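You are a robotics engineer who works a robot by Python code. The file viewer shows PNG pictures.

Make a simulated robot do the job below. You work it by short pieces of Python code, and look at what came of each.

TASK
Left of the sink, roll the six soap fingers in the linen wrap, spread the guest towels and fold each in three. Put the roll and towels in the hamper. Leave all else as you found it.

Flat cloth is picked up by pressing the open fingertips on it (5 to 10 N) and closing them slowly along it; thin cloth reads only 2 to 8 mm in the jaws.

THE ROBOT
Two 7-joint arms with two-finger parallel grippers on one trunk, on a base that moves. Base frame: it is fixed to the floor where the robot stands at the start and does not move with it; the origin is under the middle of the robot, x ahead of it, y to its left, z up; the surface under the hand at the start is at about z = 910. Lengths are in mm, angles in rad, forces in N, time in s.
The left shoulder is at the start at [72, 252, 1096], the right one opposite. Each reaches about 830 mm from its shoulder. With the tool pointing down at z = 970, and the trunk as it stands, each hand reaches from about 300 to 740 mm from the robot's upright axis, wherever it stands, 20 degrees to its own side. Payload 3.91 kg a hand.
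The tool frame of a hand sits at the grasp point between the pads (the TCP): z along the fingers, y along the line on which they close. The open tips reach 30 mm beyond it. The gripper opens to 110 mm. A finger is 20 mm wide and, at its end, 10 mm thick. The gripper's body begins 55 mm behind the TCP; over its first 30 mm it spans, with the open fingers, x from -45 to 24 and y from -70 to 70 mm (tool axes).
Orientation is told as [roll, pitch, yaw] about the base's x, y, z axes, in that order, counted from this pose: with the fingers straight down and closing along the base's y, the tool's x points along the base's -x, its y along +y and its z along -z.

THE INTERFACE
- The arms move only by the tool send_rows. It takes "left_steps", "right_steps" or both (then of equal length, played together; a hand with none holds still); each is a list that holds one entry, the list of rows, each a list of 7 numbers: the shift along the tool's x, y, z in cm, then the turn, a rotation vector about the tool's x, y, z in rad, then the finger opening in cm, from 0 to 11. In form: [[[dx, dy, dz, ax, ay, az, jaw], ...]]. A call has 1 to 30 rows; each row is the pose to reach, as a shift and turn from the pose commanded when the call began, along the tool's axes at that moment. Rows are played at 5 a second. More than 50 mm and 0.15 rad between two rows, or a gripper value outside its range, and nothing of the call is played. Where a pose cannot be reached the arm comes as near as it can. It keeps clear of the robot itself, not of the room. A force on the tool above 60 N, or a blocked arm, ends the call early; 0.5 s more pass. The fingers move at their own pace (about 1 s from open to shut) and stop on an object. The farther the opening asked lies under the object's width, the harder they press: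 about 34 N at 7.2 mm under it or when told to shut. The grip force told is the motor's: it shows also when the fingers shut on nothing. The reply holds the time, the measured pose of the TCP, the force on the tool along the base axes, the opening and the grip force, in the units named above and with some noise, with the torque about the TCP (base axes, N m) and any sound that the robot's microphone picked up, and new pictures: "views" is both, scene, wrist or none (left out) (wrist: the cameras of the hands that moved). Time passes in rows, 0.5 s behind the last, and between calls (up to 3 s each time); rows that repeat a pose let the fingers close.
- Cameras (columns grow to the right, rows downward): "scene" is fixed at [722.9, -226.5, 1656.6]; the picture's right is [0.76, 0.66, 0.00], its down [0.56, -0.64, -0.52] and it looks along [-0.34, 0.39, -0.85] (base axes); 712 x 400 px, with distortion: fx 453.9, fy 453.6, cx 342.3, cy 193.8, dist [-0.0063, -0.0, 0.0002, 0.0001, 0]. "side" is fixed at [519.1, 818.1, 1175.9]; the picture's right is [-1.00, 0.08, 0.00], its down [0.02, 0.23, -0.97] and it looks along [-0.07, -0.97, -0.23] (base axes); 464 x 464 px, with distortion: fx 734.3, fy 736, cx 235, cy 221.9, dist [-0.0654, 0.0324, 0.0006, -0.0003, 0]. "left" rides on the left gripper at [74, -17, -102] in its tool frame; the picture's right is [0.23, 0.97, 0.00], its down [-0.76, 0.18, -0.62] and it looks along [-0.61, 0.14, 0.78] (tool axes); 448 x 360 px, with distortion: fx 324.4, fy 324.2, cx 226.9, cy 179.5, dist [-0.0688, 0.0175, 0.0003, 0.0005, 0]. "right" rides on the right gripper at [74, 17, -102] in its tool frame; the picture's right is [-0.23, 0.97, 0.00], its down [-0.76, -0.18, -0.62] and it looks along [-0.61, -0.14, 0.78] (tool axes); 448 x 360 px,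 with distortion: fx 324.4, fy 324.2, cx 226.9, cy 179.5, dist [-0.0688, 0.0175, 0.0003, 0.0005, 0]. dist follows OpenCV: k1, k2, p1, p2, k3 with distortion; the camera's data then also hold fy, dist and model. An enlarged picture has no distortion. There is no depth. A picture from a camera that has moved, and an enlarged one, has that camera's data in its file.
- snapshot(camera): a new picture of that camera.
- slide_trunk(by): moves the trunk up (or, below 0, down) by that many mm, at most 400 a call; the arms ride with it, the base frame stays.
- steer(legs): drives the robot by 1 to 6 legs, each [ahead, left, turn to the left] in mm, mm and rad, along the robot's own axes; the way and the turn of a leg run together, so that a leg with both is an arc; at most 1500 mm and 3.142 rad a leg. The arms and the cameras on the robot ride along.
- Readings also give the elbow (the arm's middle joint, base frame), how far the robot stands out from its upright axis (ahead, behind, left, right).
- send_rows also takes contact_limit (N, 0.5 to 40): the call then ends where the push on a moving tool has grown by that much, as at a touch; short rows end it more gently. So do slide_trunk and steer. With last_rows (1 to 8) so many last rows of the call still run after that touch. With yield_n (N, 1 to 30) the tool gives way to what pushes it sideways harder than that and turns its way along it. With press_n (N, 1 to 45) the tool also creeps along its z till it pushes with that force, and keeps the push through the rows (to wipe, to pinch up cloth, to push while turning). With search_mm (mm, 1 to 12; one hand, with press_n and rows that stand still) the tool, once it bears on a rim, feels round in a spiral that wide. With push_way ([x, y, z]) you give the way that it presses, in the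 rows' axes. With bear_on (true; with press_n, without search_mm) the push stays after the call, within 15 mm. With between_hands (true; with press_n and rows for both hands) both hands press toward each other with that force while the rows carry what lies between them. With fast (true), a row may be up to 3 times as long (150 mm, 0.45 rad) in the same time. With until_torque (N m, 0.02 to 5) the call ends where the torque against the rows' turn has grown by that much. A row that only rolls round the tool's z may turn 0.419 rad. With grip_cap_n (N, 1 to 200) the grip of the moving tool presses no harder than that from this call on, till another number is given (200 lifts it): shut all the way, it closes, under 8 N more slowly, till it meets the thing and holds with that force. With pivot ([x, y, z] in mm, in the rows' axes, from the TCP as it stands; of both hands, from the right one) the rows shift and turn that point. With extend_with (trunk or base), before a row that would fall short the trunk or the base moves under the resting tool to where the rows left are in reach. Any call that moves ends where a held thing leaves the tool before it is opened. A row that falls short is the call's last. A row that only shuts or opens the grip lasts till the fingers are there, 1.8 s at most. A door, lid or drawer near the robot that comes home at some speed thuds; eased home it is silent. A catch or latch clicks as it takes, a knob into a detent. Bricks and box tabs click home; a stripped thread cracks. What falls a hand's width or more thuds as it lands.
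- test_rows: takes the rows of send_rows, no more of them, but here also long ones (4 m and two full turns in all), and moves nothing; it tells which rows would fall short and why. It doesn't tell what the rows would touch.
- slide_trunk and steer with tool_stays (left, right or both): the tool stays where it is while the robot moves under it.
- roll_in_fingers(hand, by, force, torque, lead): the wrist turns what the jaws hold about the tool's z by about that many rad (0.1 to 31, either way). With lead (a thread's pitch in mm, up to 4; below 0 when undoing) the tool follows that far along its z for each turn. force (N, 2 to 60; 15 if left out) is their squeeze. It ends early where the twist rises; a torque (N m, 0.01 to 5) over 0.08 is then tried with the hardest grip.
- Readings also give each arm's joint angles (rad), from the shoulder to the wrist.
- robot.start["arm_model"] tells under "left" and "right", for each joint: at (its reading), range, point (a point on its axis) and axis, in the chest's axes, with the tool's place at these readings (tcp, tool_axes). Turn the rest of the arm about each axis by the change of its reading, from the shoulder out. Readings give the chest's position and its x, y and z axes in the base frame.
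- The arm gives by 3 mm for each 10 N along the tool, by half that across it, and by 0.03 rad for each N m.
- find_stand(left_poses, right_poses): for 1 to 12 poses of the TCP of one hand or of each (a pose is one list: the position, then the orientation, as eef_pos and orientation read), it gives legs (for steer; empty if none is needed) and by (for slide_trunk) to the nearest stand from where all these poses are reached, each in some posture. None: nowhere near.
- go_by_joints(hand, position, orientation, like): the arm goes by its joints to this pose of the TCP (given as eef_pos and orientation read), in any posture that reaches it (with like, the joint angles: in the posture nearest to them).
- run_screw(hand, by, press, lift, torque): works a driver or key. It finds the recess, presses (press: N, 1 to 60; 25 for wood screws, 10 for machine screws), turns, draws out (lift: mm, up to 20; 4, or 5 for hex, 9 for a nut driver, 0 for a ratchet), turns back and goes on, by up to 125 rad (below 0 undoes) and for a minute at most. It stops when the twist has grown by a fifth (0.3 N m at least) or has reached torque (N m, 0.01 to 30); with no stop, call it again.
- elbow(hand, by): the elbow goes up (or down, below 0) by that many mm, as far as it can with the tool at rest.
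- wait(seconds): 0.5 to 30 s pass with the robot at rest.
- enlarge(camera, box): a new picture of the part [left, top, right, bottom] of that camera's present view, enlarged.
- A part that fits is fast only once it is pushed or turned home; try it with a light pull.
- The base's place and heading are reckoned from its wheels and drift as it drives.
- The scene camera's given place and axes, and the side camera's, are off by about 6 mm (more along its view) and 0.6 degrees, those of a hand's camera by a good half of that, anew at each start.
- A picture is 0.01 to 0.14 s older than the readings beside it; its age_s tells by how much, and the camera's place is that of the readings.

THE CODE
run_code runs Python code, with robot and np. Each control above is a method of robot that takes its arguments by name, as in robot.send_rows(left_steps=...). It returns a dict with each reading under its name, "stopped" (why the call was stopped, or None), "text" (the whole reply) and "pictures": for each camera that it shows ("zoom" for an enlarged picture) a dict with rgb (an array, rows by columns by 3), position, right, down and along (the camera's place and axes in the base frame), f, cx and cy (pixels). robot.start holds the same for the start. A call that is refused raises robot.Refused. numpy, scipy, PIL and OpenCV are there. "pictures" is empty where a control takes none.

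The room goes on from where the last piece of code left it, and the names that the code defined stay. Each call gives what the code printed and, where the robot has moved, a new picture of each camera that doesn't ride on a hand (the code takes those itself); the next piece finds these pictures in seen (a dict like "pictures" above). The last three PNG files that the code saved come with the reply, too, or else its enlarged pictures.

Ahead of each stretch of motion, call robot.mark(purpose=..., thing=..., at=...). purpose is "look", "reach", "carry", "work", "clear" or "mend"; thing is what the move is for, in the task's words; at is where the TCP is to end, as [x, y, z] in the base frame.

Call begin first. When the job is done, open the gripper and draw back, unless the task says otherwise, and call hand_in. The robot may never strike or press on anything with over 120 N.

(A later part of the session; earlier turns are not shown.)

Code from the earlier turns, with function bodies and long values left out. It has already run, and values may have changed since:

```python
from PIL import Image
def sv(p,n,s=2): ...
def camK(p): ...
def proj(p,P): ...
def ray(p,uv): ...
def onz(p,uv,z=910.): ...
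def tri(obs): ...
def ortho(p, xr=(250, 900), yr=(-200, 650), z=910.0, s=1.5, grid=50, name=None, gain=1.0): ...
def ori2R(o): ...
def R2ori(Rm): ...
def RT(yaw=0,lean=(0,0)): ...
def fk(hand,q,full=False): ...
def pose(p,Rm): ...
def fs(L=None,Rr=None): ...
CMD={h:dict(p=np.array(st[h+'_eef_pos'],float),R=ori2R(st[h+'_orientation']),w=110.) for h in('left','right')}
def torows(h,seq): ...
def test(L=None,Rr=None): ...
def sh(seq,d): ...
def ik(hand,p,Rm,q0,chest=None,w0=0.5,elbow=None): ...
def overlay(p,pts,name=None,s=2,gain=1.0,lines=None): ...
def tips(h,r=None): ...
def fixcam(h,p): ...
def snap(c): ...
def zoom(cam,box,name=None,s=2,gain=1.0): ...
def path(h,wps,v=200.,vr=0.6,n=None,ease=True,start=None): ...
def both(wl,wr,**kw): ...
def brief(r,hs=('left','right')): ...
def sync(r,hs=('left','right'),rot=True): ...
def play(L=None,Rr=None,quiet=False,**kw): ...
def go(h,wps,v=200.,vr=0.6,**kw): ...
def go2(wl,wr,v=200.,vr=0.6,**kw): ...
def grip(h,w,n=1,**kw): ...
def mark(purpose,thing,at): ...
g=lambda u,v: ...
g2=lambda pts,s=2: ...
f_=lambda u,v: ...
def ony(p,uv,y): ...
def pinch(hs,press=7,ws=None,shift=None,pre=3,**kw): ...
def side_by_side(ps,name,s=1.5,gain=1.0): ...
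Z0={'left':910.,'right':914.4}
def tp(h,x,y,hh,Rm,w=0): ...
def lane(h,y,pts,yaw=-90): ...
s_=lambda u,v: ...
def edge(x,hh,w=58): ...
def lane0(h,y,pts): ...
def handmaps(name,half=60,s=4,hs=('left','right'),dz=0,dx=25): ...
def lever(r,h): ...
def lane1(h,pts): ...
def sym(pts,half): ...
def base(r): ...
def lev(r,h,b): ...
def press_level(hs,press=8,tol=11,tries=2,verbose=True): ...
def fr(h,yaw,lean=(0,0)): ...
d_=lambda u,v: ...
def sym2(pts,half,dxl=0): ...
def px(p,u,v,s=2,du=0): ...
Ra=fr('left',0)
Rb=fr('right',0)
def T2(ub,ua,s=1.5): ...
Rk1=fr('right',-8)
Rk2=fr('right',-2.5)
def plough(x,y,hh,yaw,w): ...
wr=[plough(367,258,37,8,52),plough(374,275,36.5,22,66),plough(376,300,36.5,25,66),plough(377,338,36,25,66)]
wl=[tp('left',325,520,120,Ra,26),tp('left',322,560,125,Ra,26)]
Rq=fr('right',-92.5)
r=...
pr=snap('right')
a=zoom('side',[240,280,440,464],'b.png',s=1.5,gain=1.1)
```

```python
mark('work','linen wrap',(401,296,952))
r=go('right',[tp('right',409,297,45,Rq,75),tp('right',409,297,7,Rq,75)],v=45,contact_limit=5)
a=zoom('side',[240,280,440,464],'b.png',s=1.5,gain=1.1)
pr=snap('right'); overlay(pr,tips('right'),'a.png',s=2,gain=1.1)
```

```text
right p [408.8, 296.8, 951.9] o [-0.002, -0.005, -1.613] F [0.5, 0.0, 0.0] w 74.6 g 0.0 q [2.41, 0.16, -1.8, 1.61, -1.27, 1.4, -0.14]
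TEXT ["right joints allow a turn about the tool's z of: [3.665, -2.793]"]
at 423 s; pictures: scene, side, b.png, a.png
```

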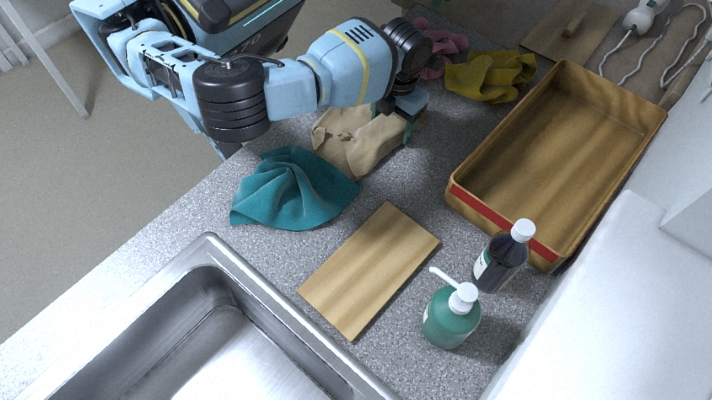

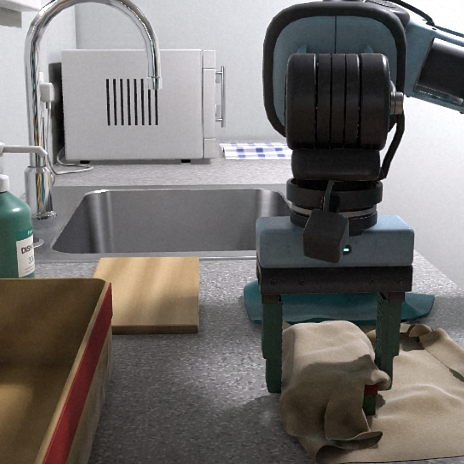

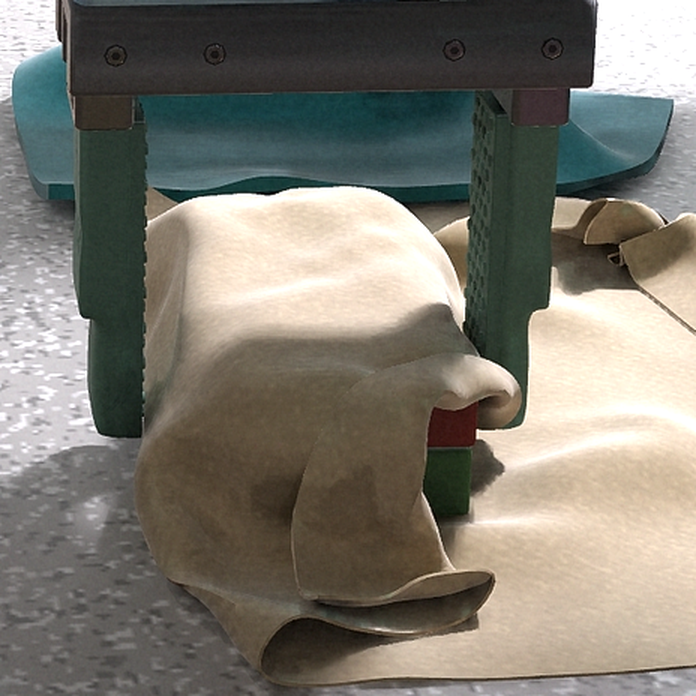

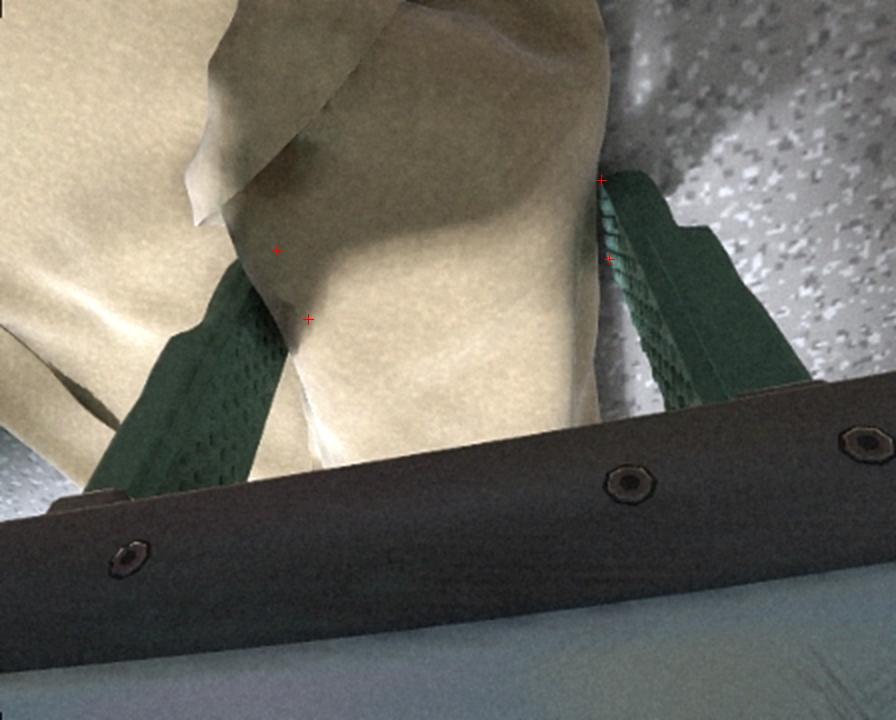

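```python
r=play(Rr=[tp('right',413,297,6,Rq,75),tp('right',413.5,297,5,Rq,75),tp('right',409,297,6,Rq,95),tp('right',407,297,9,Rq,105)],quiet=True)
mark('reach','linen wrap',(285,285,1000))
r=go('right',[tp('right',406,296,58,Rq,100),tp('right',370,270,80,fr('right',-62),70)],v=150,vr=0.7,quiet=True)
wl=[tp('left',300,490,110,Ra,26),tp('left',268,385,60,Ra,26)]
wr=[tp('right',320,225,78,fr('right',-28),40),tp('right',290,200,60,Rb,26)]
r=go2(wl,wr,v=170,vr=0.7)
P=handmaps('c.png',half=60,s=5,dz=8,dx=10)
a=zoom('side',[240,280,440,464],'b.png',s=1.5,gain=1.1)
b=zoom('scene',[300,70,450,190],'a.png',s=1.5,gain=1.2)
```

```text
left p [267.2, 385.0, 999.9] o [0.019, -0.005, -0.009] F [0.0, -0.1, -0.6] w 25.5 g 0.0 q [2.44, 0.57, -1.56, 2.3, 1.92, -1.54, 1.71]
right p [289.5, 199.2, 1005.0] o [-0.007, -0.002, 0.004] F [0.6, -0.1, -0.2] w 25.9 g 0.0 q [2.4, 0.52, -1.53, 2.19, -1.25, 1.58, -1.46]
TEXT ["left joints allow a turn about the tool's z of: [4.712, -1.396]", "right joints allow a turn about the tool's z of: [4.712, -1.571]"]
at 428 s; pictures: scene, side, c.png, b.png, a.png
```

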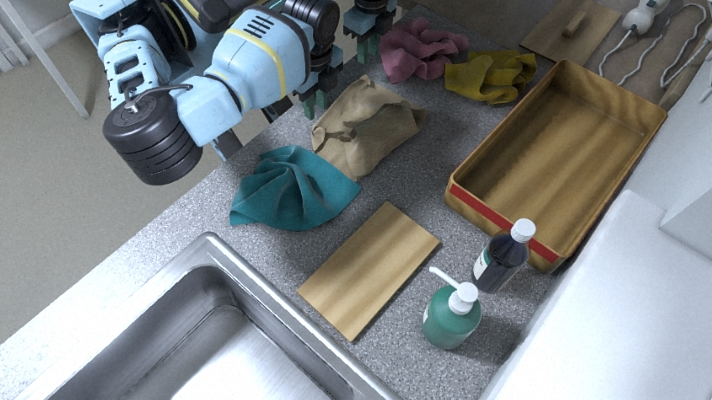

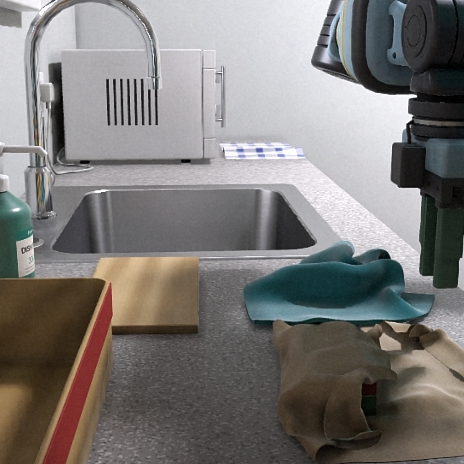

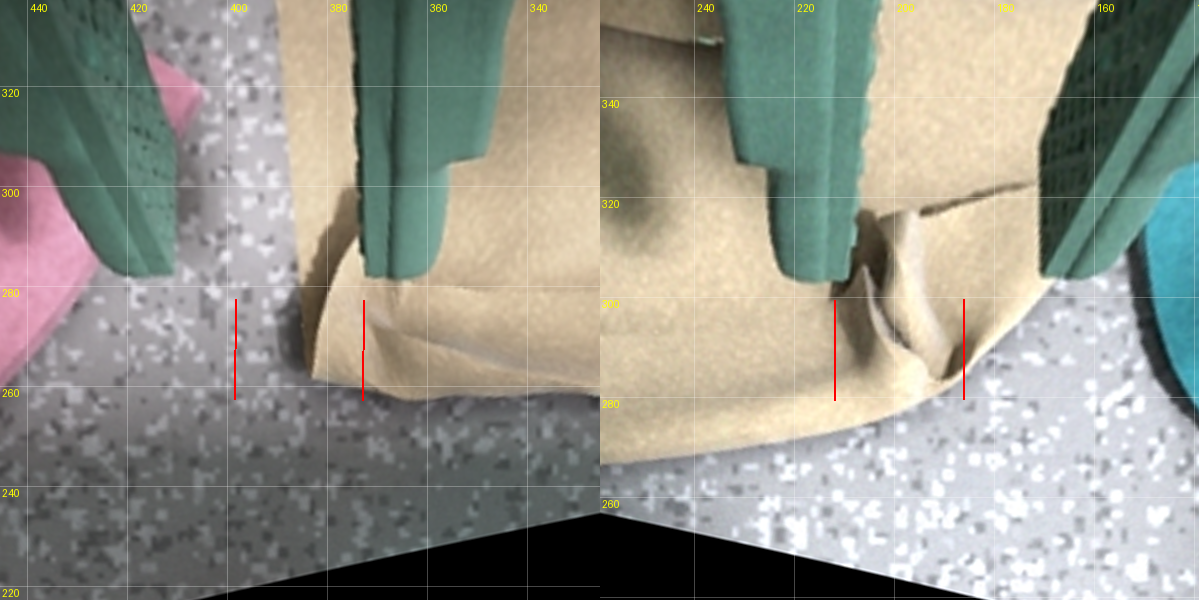

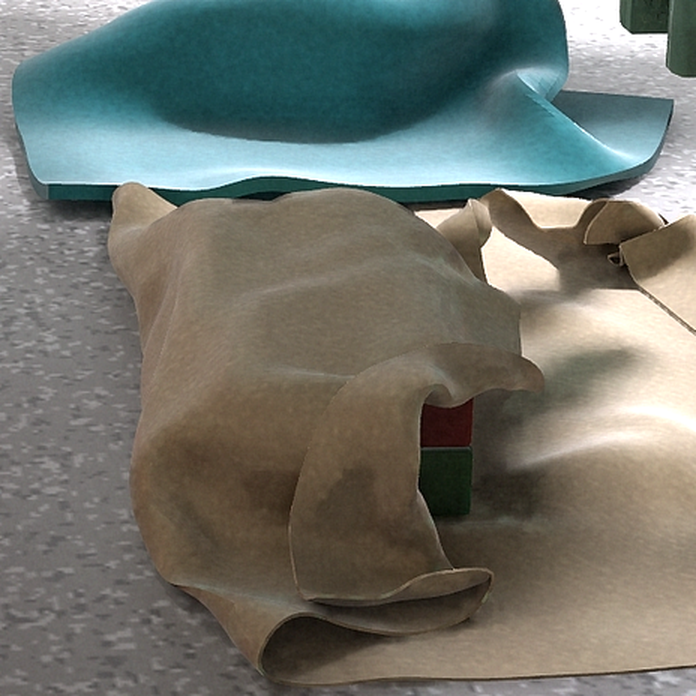

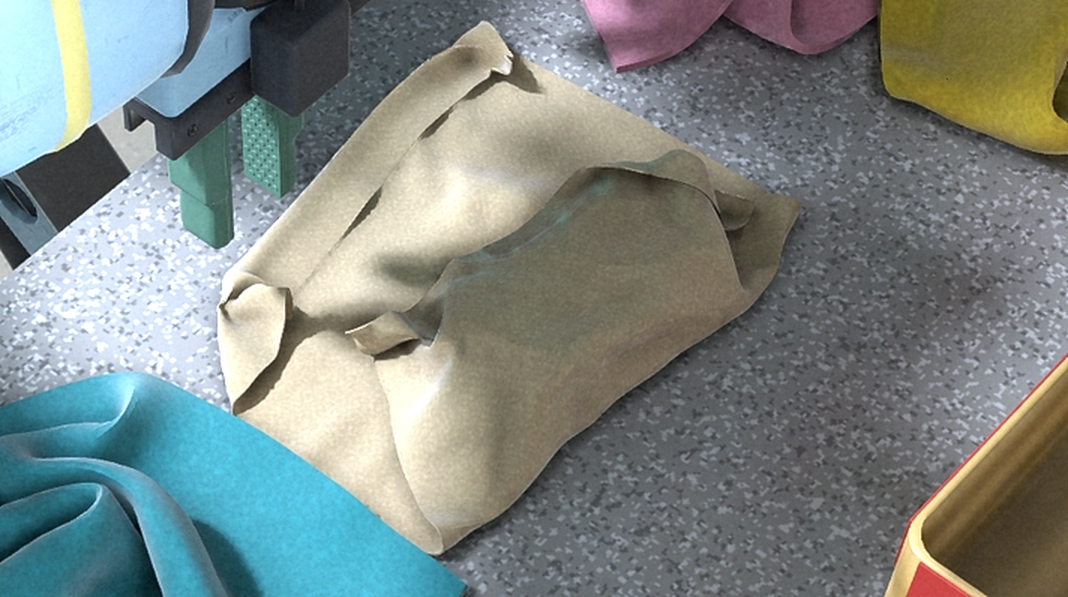

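```python
mark('reach','linen wrap',(289,287,944))
r=go2([tp('left',279,375,25,Ra,28),tp('left',281,373,1.8,Ra,28)],[tp('right',298,200,28,Rb,28),tp('right',300,201,2.5,Rb,28)],v=80,quiet=True)
print(r['stopped'],r['left_force'],r['right_force'])
if not r['stopped']:
    L=[tp('left',281,373-2*i,1.8,Ra,w) for i,w in enumerate((19,10,0,0))]; Rr=[tp('right',300,201+1.0*i,2.5,Rb,w) for i,w in enumerate((19,10,0,0))]
    r=play(L,Rr,grip_cap_n=15)
side_by_side([snap('left'),snap('right')],'a.png',s=1.8,gain=1.1)
```

```text
None [0.2, -0.3, -0.7] [0.4, -0.1, -0.3]
left p [280.5, 365.9, 942.2] o [0.022, -0.002, -0.009] F [0.6, -1.3, 1.5] w 1.9 g 32.2 q [2.35, 0.5, -1.67, 2.26, 1.76, -1.47, 1.73]
right p [299.5, 203.8, 949.2] o [-0.007, -0.005, 0.002] F [0.6, 0.6, 3.8] w 2.8 g 27.5 q [2.32, 0.5, -1.63, 2.2, -1.39, 1.5, -1.46]
TEXT ["left joints allow a turn about the tool's z of: [4.712, -1.222]", "right joints allow a turn about the tool's z of: [4.712, -1.571]"]
at 432 s; pictures: scene, side, a.png
```

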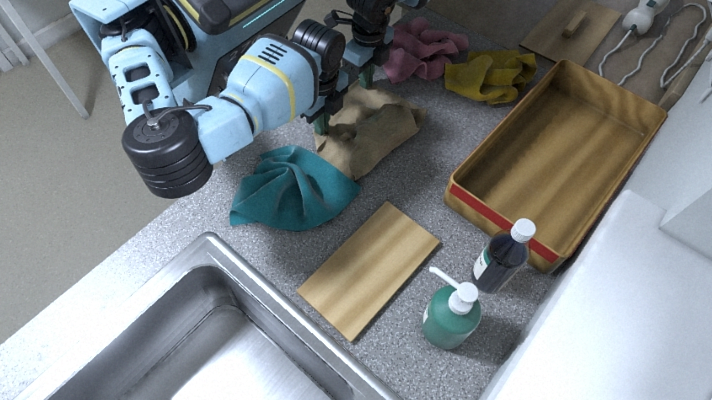

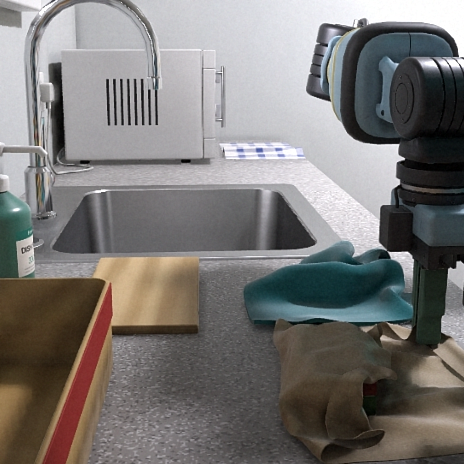

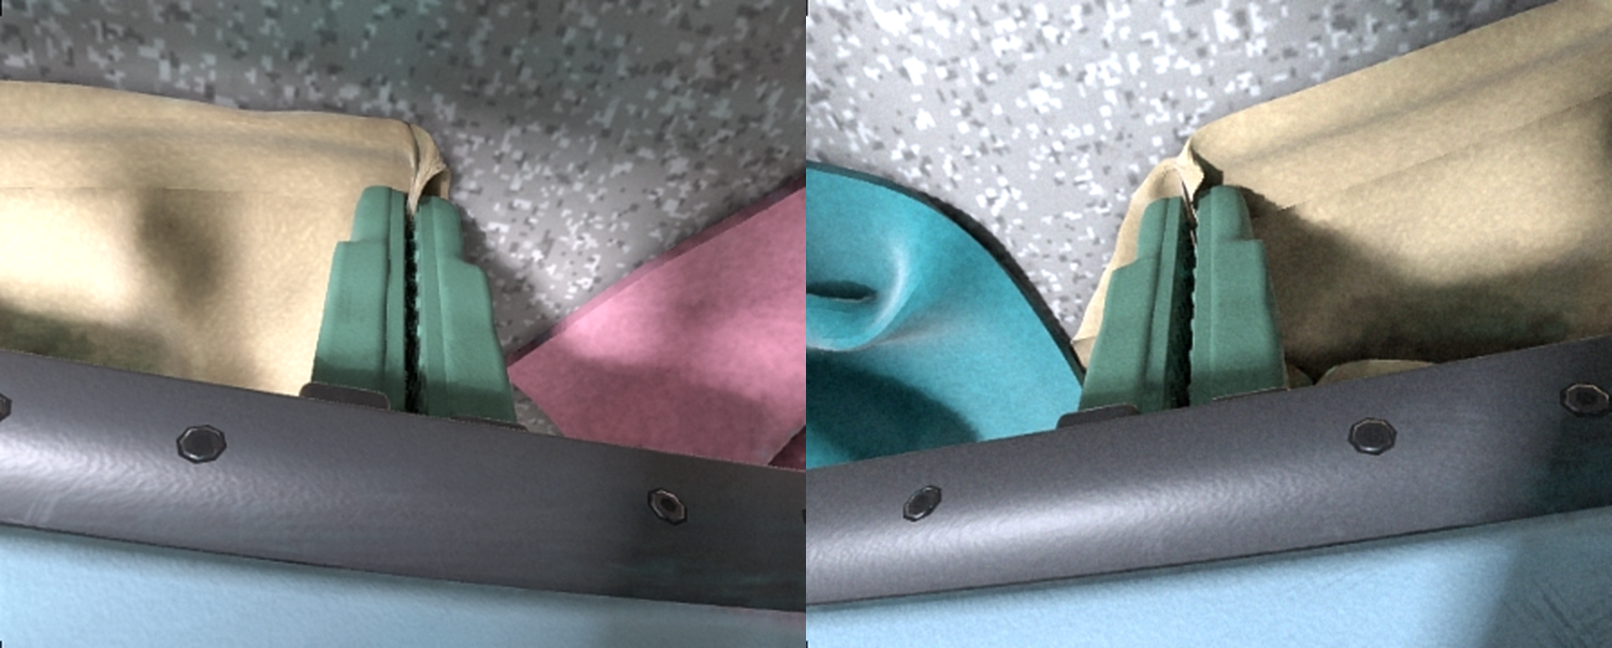

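```python
mark('work','linen wrap',(365,288,1000))
r=go2([tp('left',290,368,30,Ra),tp('left',325,370,52,Ra),tp('left',372,372,58,Ra)],[tp('right',304,204,30,Rb),tp('right',330,205,52,Rb),tp('right',372,206,58,Rb)],v=65)
side_by_side([snap('left'),snap('right')],'a.png',s=1.8,gain=1.1)
a=zoom('side',[264,280,464,464],'b.png',s=1.5,gain=1.3)
b=zoom('scene',[300,70,450,190],'c.png',s=1.5,gain=1.2)
```

```text
left p [371.5, 370.7, 998.2] o [0.021, 0.003, -0.009] F [0.2, -2.2, -0.6] w 2.2 g 14.3 q [2.38, 0.5, -1.61, 1.93, 1.84, -1.6, 1.42]
right p [371.6, 205.7, 1002.7] o [-0.005, -0.004, 0.002] F [0.2, 1.8, -0.3] w 3.0 g 14.5 q [2.35, 0.47, -1.56, 1.91, -1.32, 1.62, -1.69]
TEXT ["left joints allow a turn about the tool's z of: [4.363, -1.745]", "right joints allow a turn about the tool's z of: [4.887, -1.222]"]
at 434 s; pictures: scene, side, a.png, b.png, c.png
```

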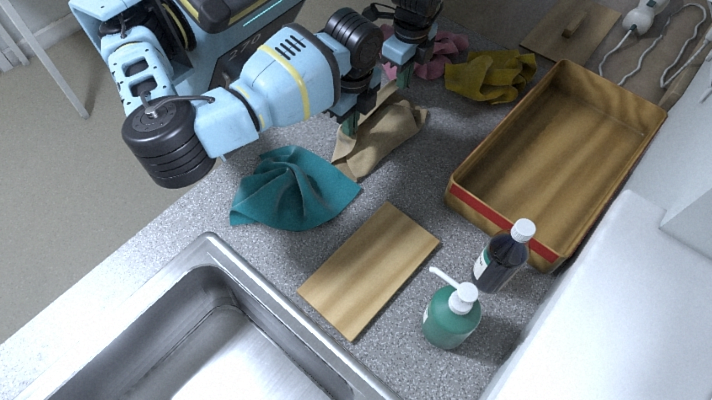

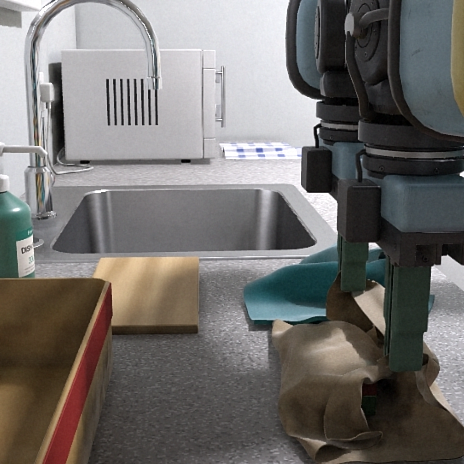

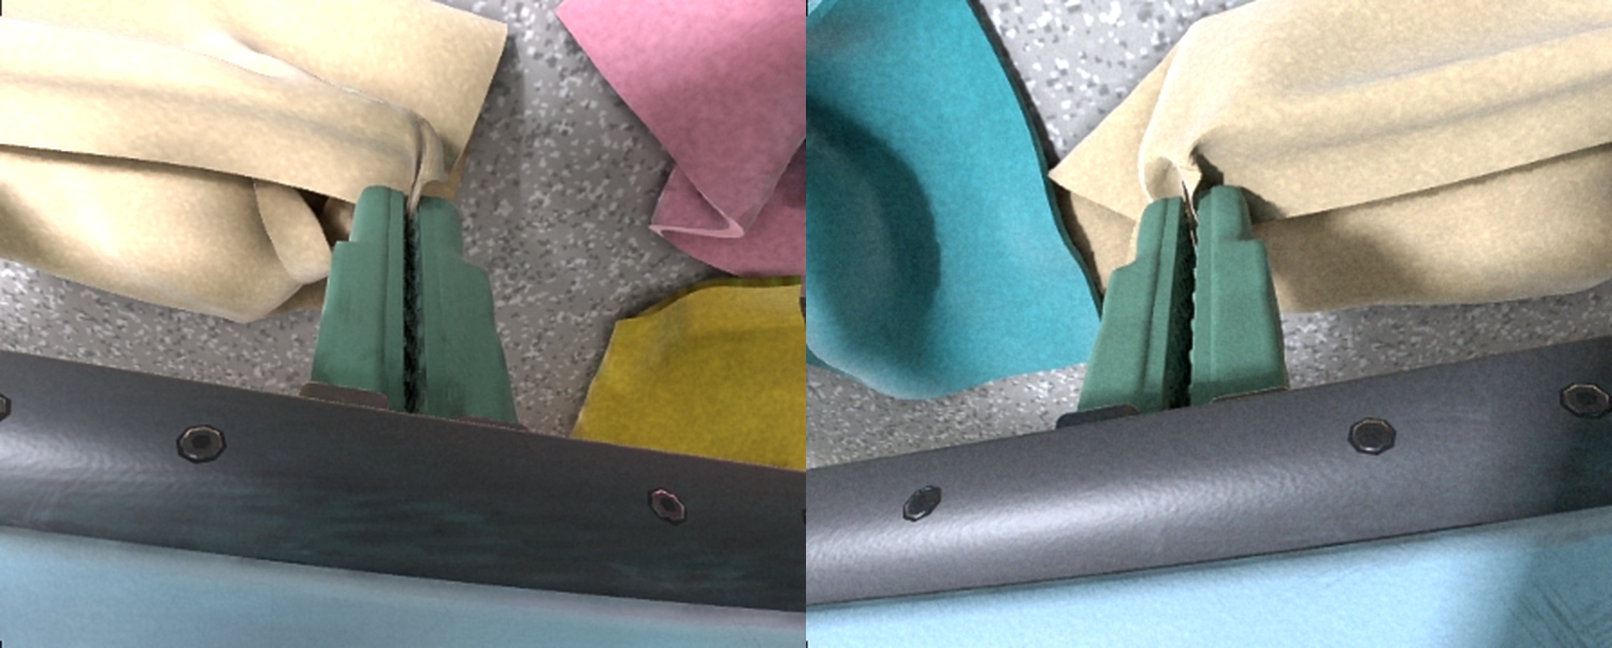

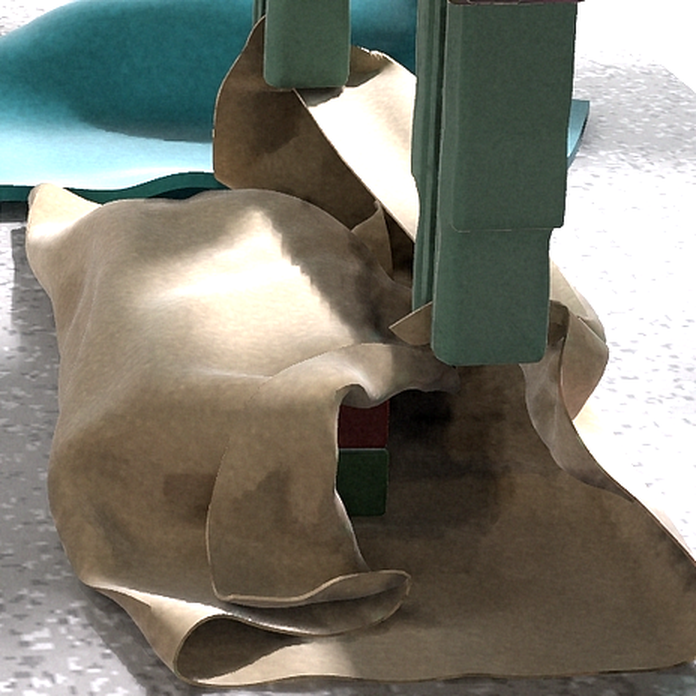

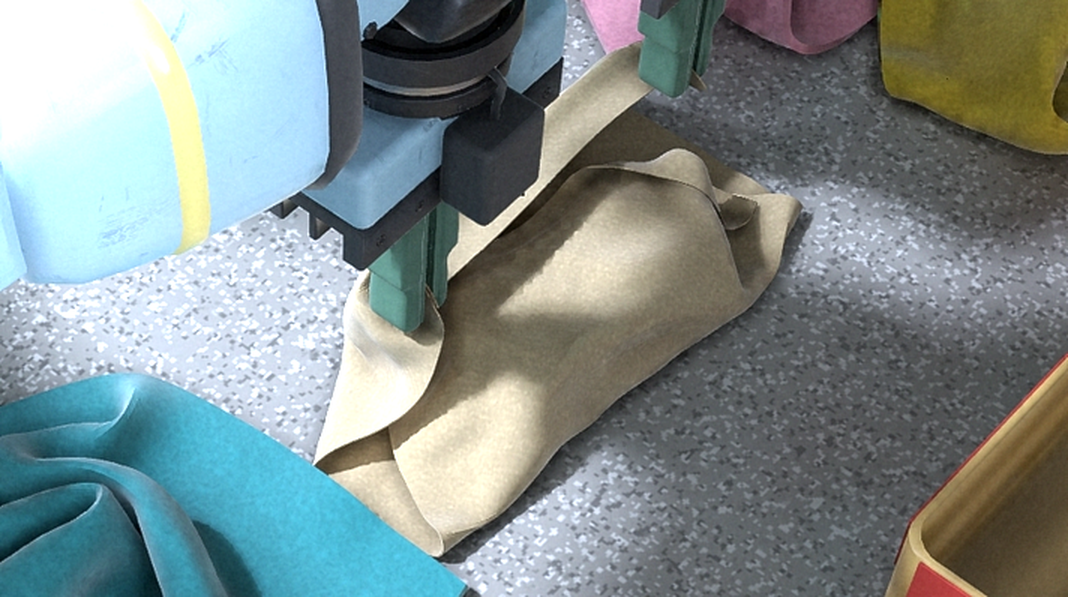

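```python
mark('work','linen wrap',(440,288,985))
r=go2([tp('left',405,370,55,Ra),tp('left',438,370,46,fr('left',0,(6,0)))],[tp('right',402,207,54,Rb),tp('right',430,207,45,fr('right',0,(6,0)))],v=50)
side_by_side([snap('left'),snap('right')],'a.png',s=1.8,gain=1.1)
a=zoom('side',[240,280,440,464],'b.png',s=1.5,gain=1.4)
b=zoom('scene',[300,70,450,190],'c.png',s=1.5,gain=1.2)
```

```text
left p [440.8, 368.7, 986.0] o [0.024, 0.101, -0.005] F [0.2, -0.2, -0.6] w 2.1 g 14.5 q [2.32, 0.4, -1.63, 1.59, 1.86, -1.65, 1.18]
right p [432.6, 207.0, 989.5] o [-0.004, 0.103, 0.002] F [0.4, 0.0, -0.2] w 3.0 g 14.1 q [2.3, 0.39, -1.59, 1.6, -1.29, 1.66, -1.92]
TEXT ["left joints allow a turn about the tool's z of: [4.189, -1.92]", "right joints allow a turn about the tool's z of: [5.411, -1.047]"]
at 437 s; pictures: scene, side, a.png, b.png, c.png
```

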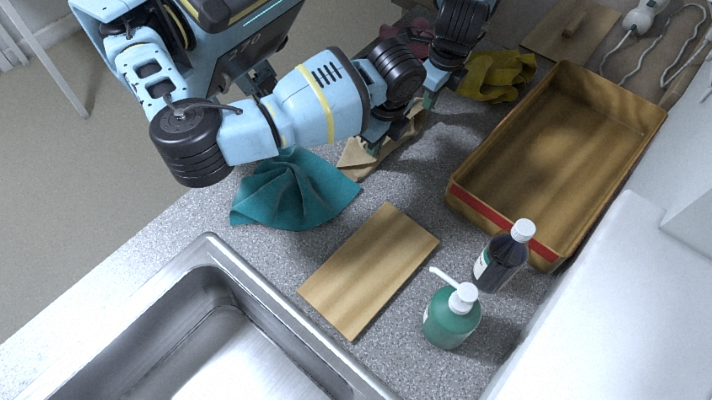

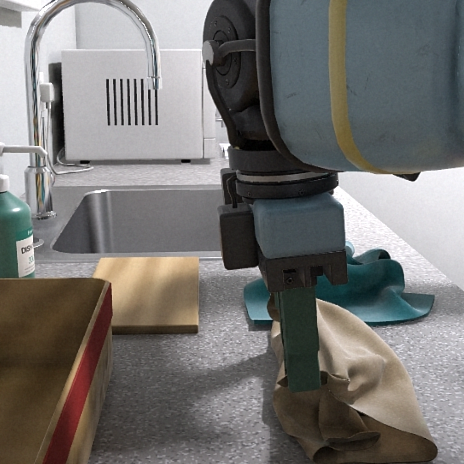

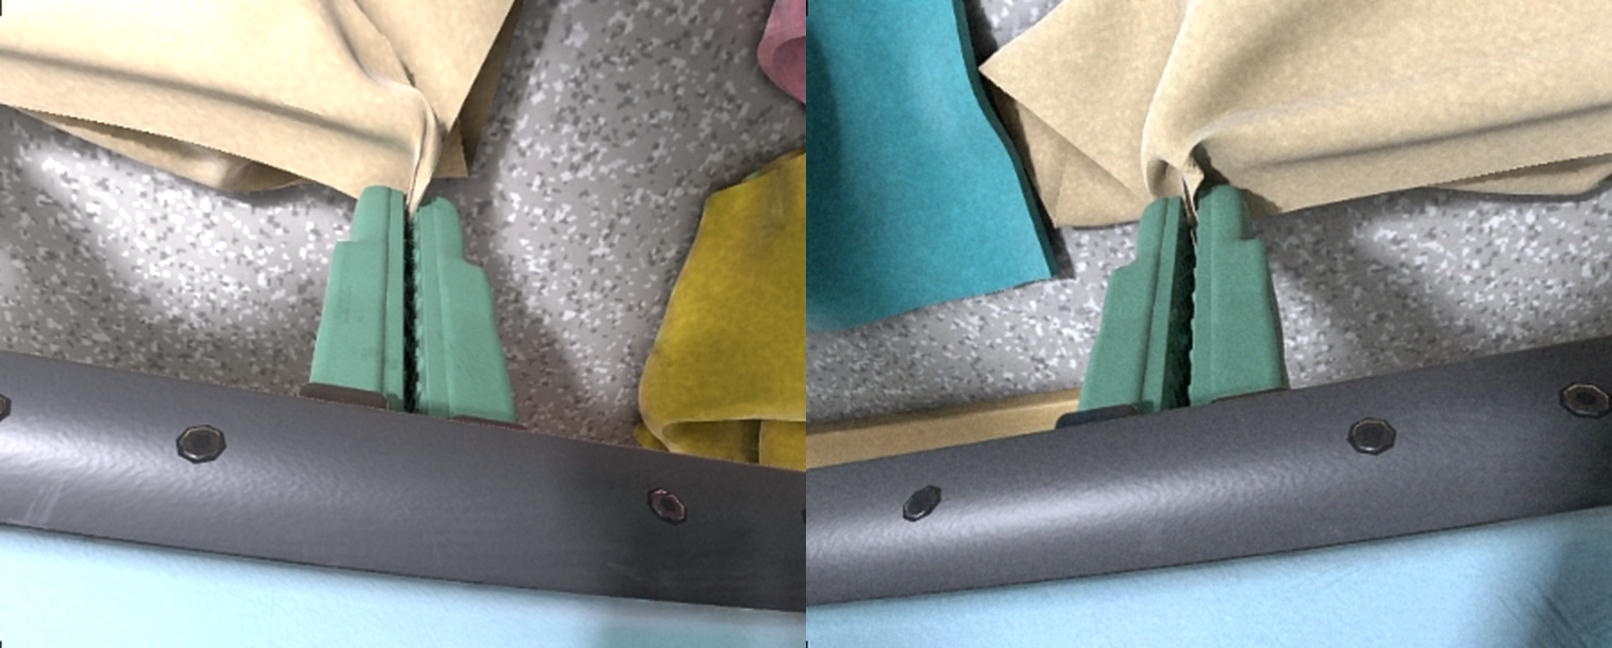

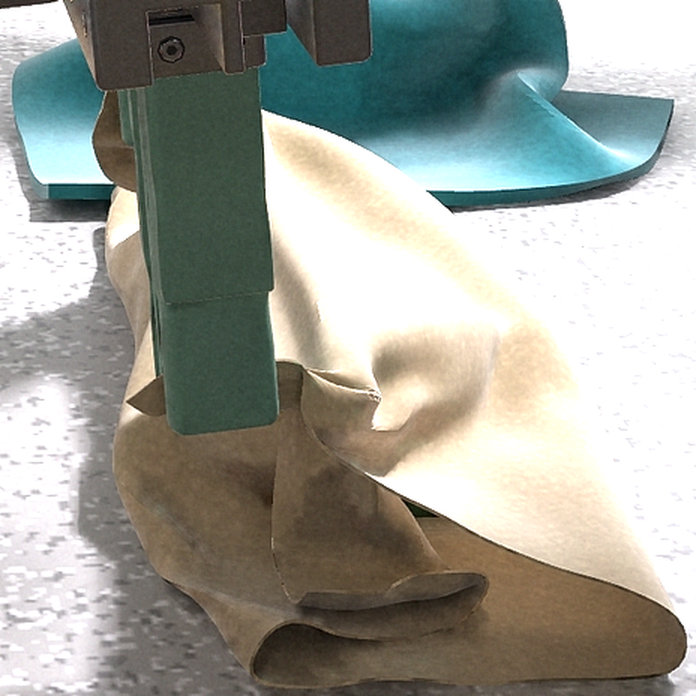

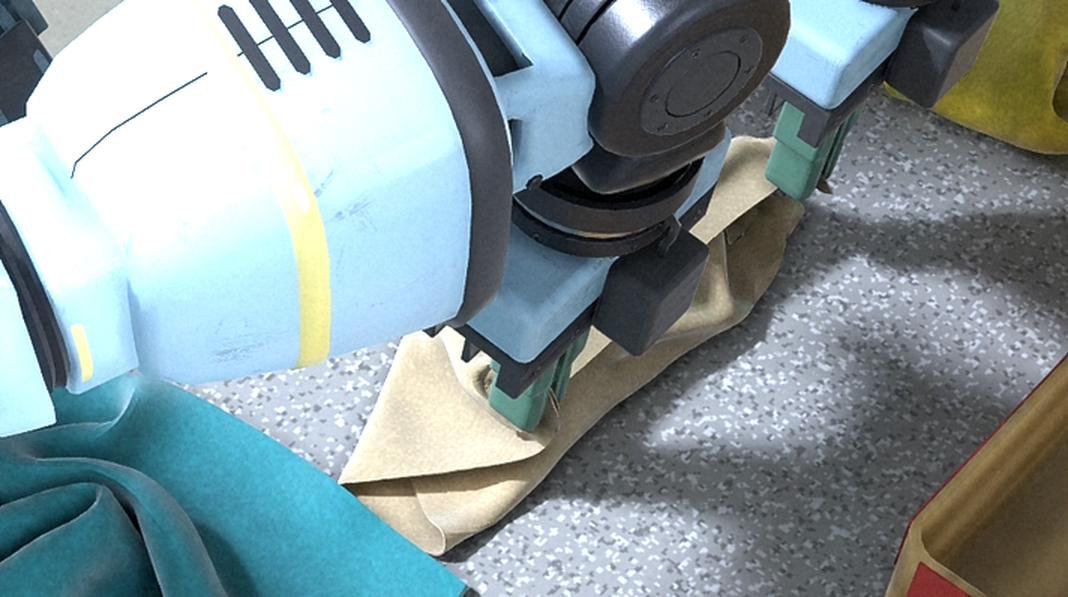

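```python
mark('work','linen wrap',(465,288,966))
r=go2([tp('left',456,370,38,fr('left',0,(12,0))),tp('left',468,370,24,fr('left',0,(18,0)))],[tp('right',446,207,37,fr('right',0,(12,0))),tp('right',456,207,24,fr('right',0,(18,0)))],v=35,vr=0.3)
side_by_side([snap('left'),snap('right')],'a.png',s=1.8,gain=1.1)
a=zoom('side',[220,280,420,464],'b.png',s=1.5,gain=1.0)
b=zoom('scene',[300,70,450,190],'c.png',s=1.5,gain=1.2)
```

```text
left p [476.5, 368.9, 963.0] o [0.025, 0.314, -0.002] F [0.0, -0.6, -0.1] w 2.1 g 14.6 q [2.25, 0.28, -1.66, 1.22, 1.96, -1.77, 0.96]
right p [464.8, 207.2, 966.9] o [-0.011, 0.311, 0.0] F [0.0, 0.1, -0.2] w 3.0 g 15.1 q [2.22, 0.28, -1.6, 1.27, -1.2, 1.78, -2.12]
TEXT ["left joints allow a turn about the tool's z of: [4.014, -2.443]", "right joints allow a turn about the tool's z of: [5.585, -0.873]"]
at 439 s; pictures: scene, side, a.png, b.png, c.png
```

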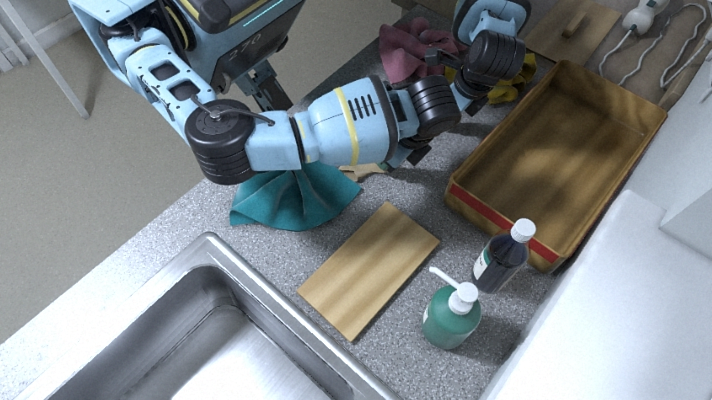

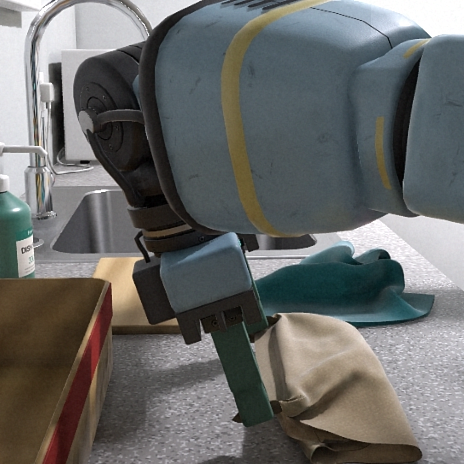

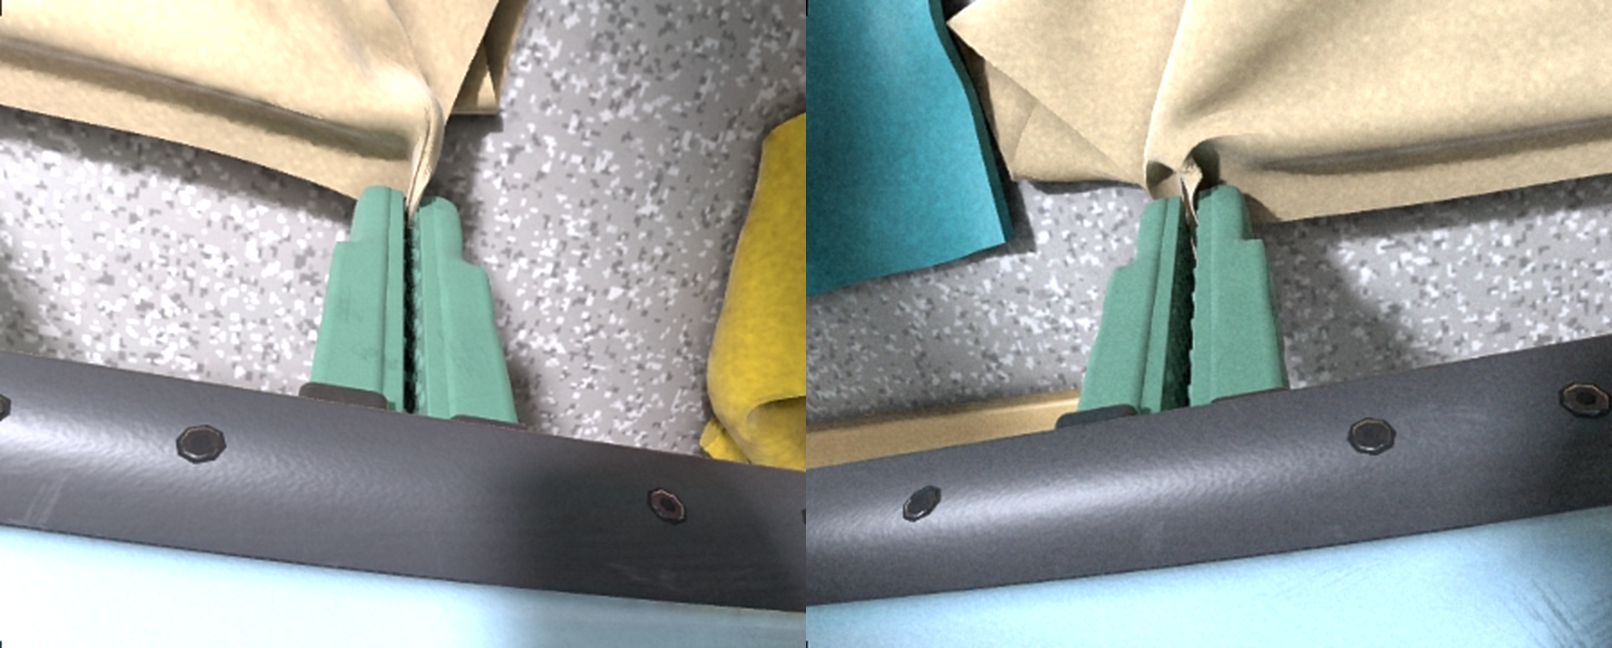

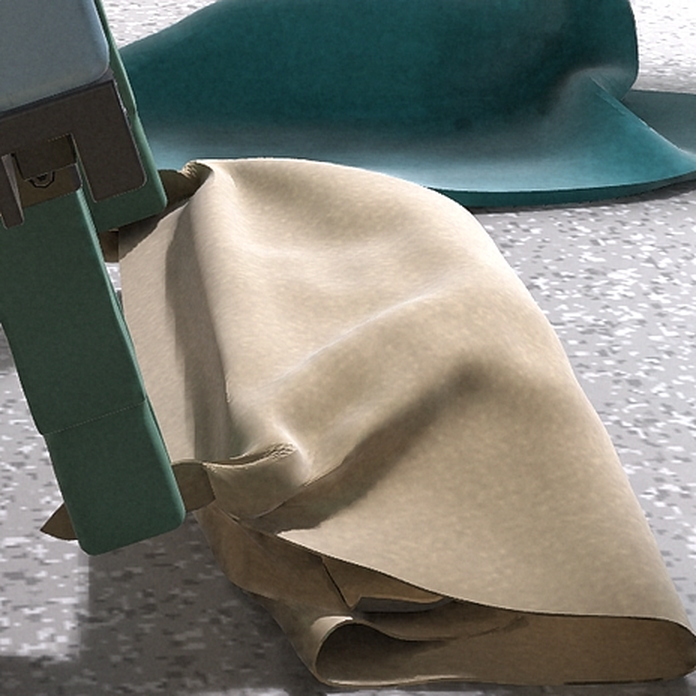

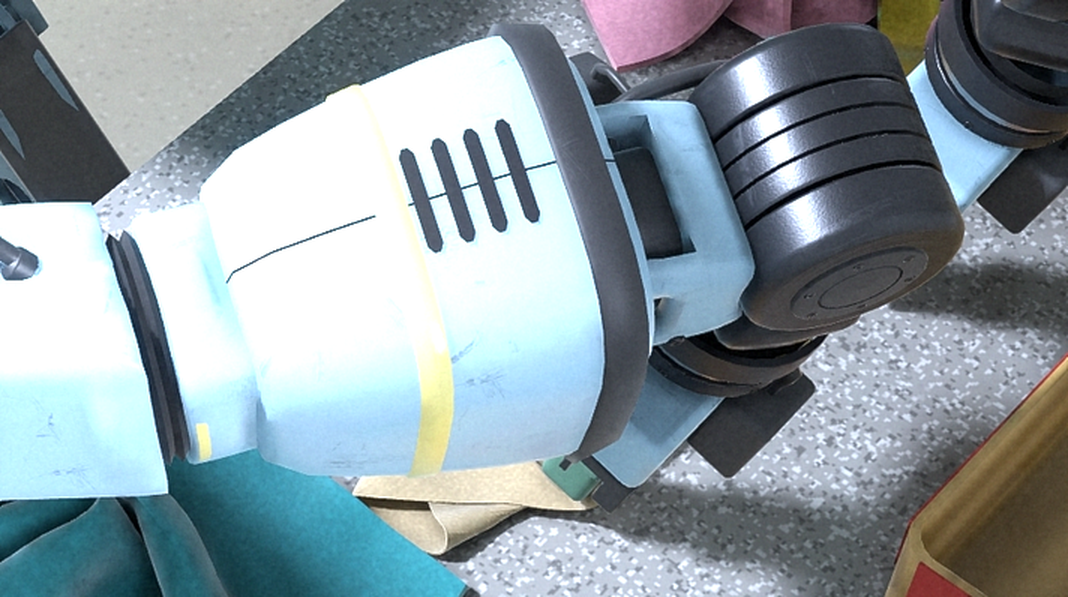

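```python
mark('work','linen wrap',(468,288,946))
Rl=fr('left',0,(18,0)); Rr_=fr('right',0,(18,0))
r=go2([tp('left',471,370,14,Rl),tp('left',469,370,5,Rl)],[tp('right',459,207,14,Rr_),tp('right',457,207,6,Rr_)],v=25,vr=0.3)
side_by_side([snap('left'),snap('right')],'a.png',s=1.8,gain=1.1)
a=zoom('side',[220,280,420,464],'b.png',s=1.5,gain=1.0)
```

```text
left p [477.7, 368.3, 944.0] o [0.023, 0.312, 0.0] F [0.2, -0.4, 0.0] w 2.1 g 14.5 q [2.22, 0.27, -1.67, 1.23, 1.94, -1.75, 0.96]
right p [466.1, 206.4, 949.3] o [-0.009, 0.311, 0.0] F [0.1, 0.2, 0.3] w 3.0 g 14.1 q [2.19, 0.28, -1.61, 1.28, -1.22, 1.76, -2.12]
TEXT ["left joints allow a turn about the tool's z of: [4.014, -2.094]", "right joints allow a turn about the tool's z of: [5.411, -0.873]"]
at 440 s; pictures: scene, side, a.png, b.png
```

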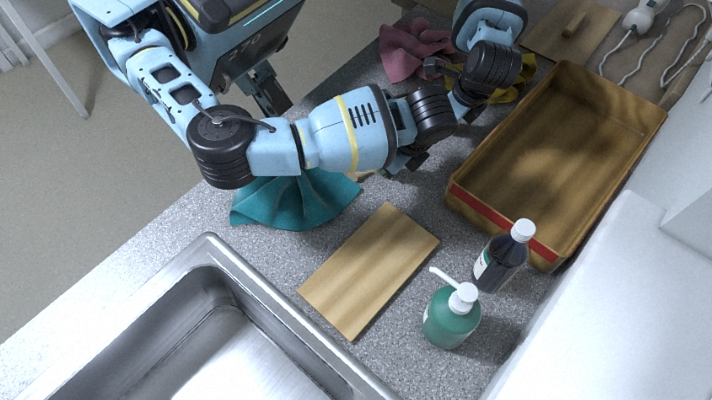

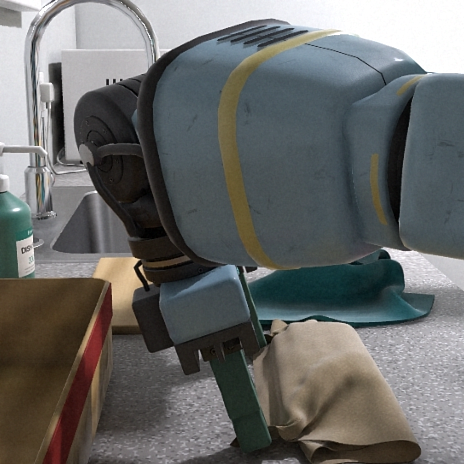

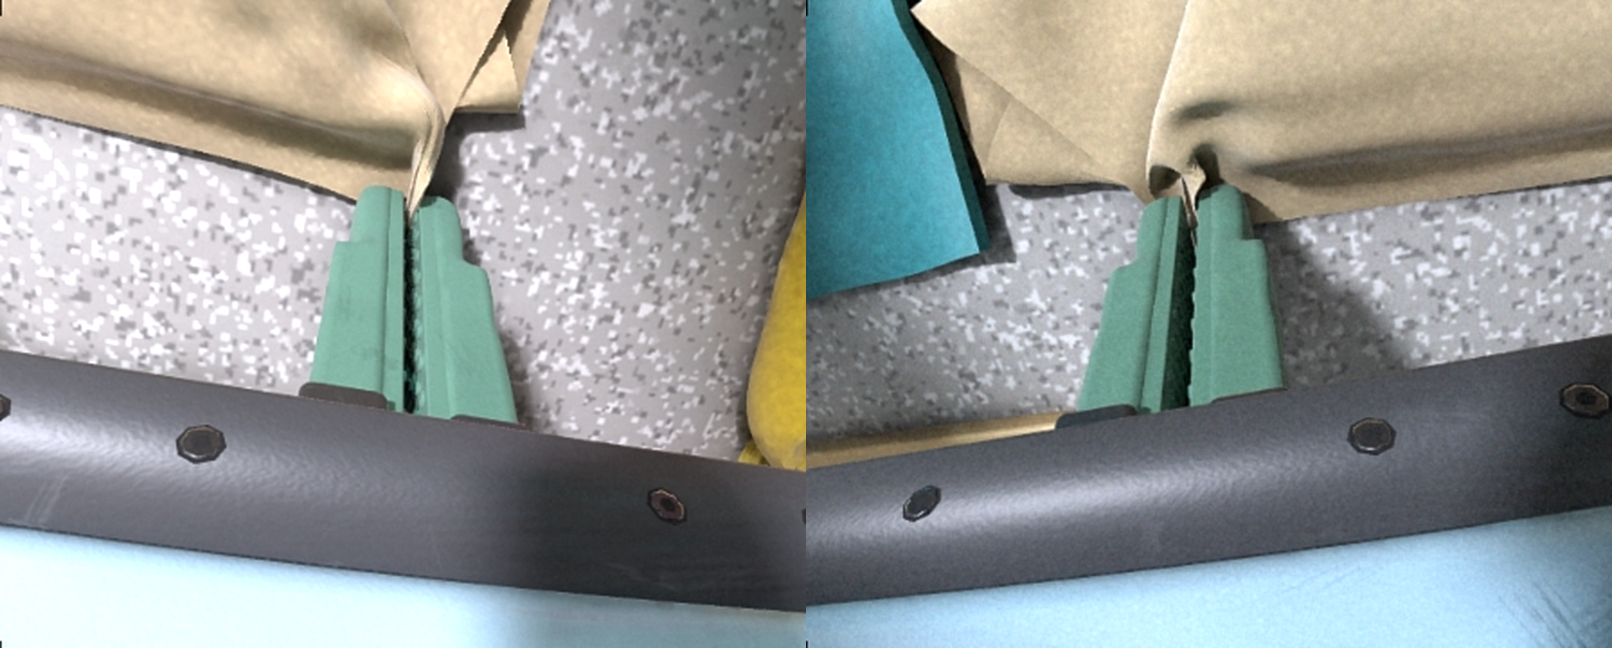

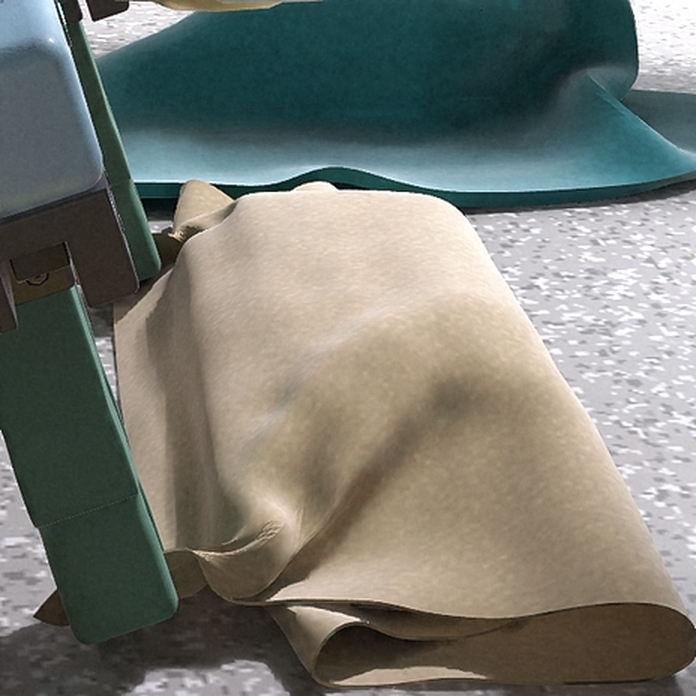

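```python
Rl9=fr('left',-90); Rr9=fr('right',-90)
A,B=both([tp('left',408,370,70,Rl9,100)],[tp('right',404,198,70,Rr9,100)],v=200,vr=0.6)
print(test(A,B))
```

```text
every row is in reach
at 440 s; pictures: scene, side
```

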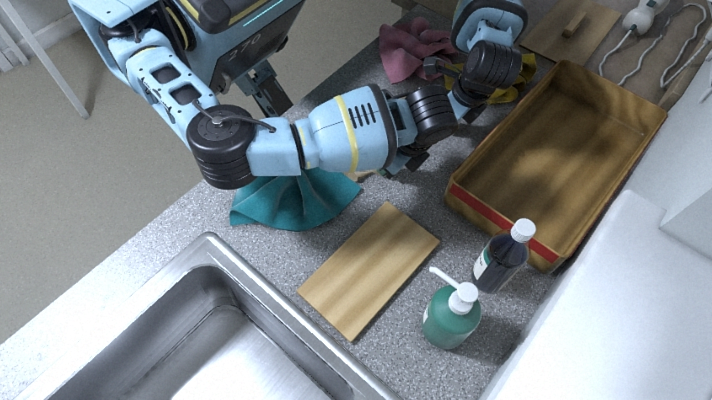

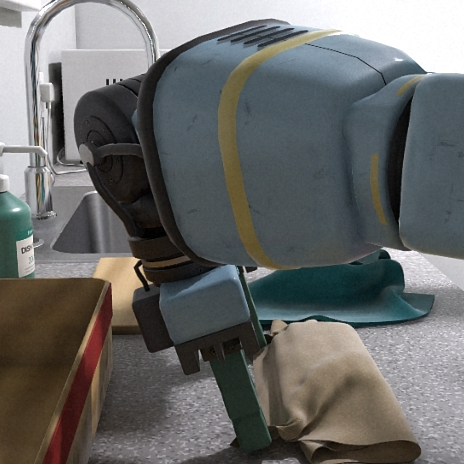

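```python
r=play([(CMD['left']['p'],Rl,20)]*2,[(CMD['right']['p'],Rr_,20)]*2,quiet=True)
mark('reach','roll',(404,284,1005))
wl=[tp('left',480,372,40,Rl,22),tp('left',455,392,75,fr('left',-35,(8,0)),55),tp('left',406,374,62,Rl9,100)]
wr=[tp('right',468,206,40,Rr_,22),tp('right',445,185,75,fr('right',-35,(8,0)),55),tp('right',402,196,62,Rr9,100)]
r=go2(wl,wr,v=150,vr=0.68)
pl=snap('left'); pr=snap('right'); side_by_side([pl,pr],'a.png',s=1.8,gain=1.1)
o1=ortho(pl,xr=(330,500),yr=(270,420),z=Z0['left']+10,s=5,grid=10)
o2=ortho(pr,xr=(330,500),yr=(140,290),z=Z0['right']+10,s=5,grid=10)
W=Image.new('RGB',(o1.width*2,o1.height)); W.paste(o1,(0,0)); W.paste(o2,(o1.width,0)); W.save('c.png')
a=zoom('side',[220,280,440,464],'b.png',s=1.5,gain=1.1)
```

```text
left p [405.2, 372.7, 1002.2] o [0.0, 0.025, -1.576] F [0.2, 0.0, -0.4] w 100.0 g 0.2 q [2.28, 0.48, -1.49, 1.81, 1.76, -1.71, -0.22]
right p [401.5, 195.3, 1006.7] o [0.0, -0.009, -1.571] F [0.5, -0.2, -0.2] w 100.5 g 0.0 q [2.5, 0.46, -1.75, 1.81, -1.22, 1.5, -0.27]
TEXT ["left joints allow a turn about the tool's z of: [2.793, -3.316]", "right joints allow a turn about the tool's z of: [3.491, -2.793]"]
at 444 s; pictures: scene, side, a.png, c.png, b.png
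```

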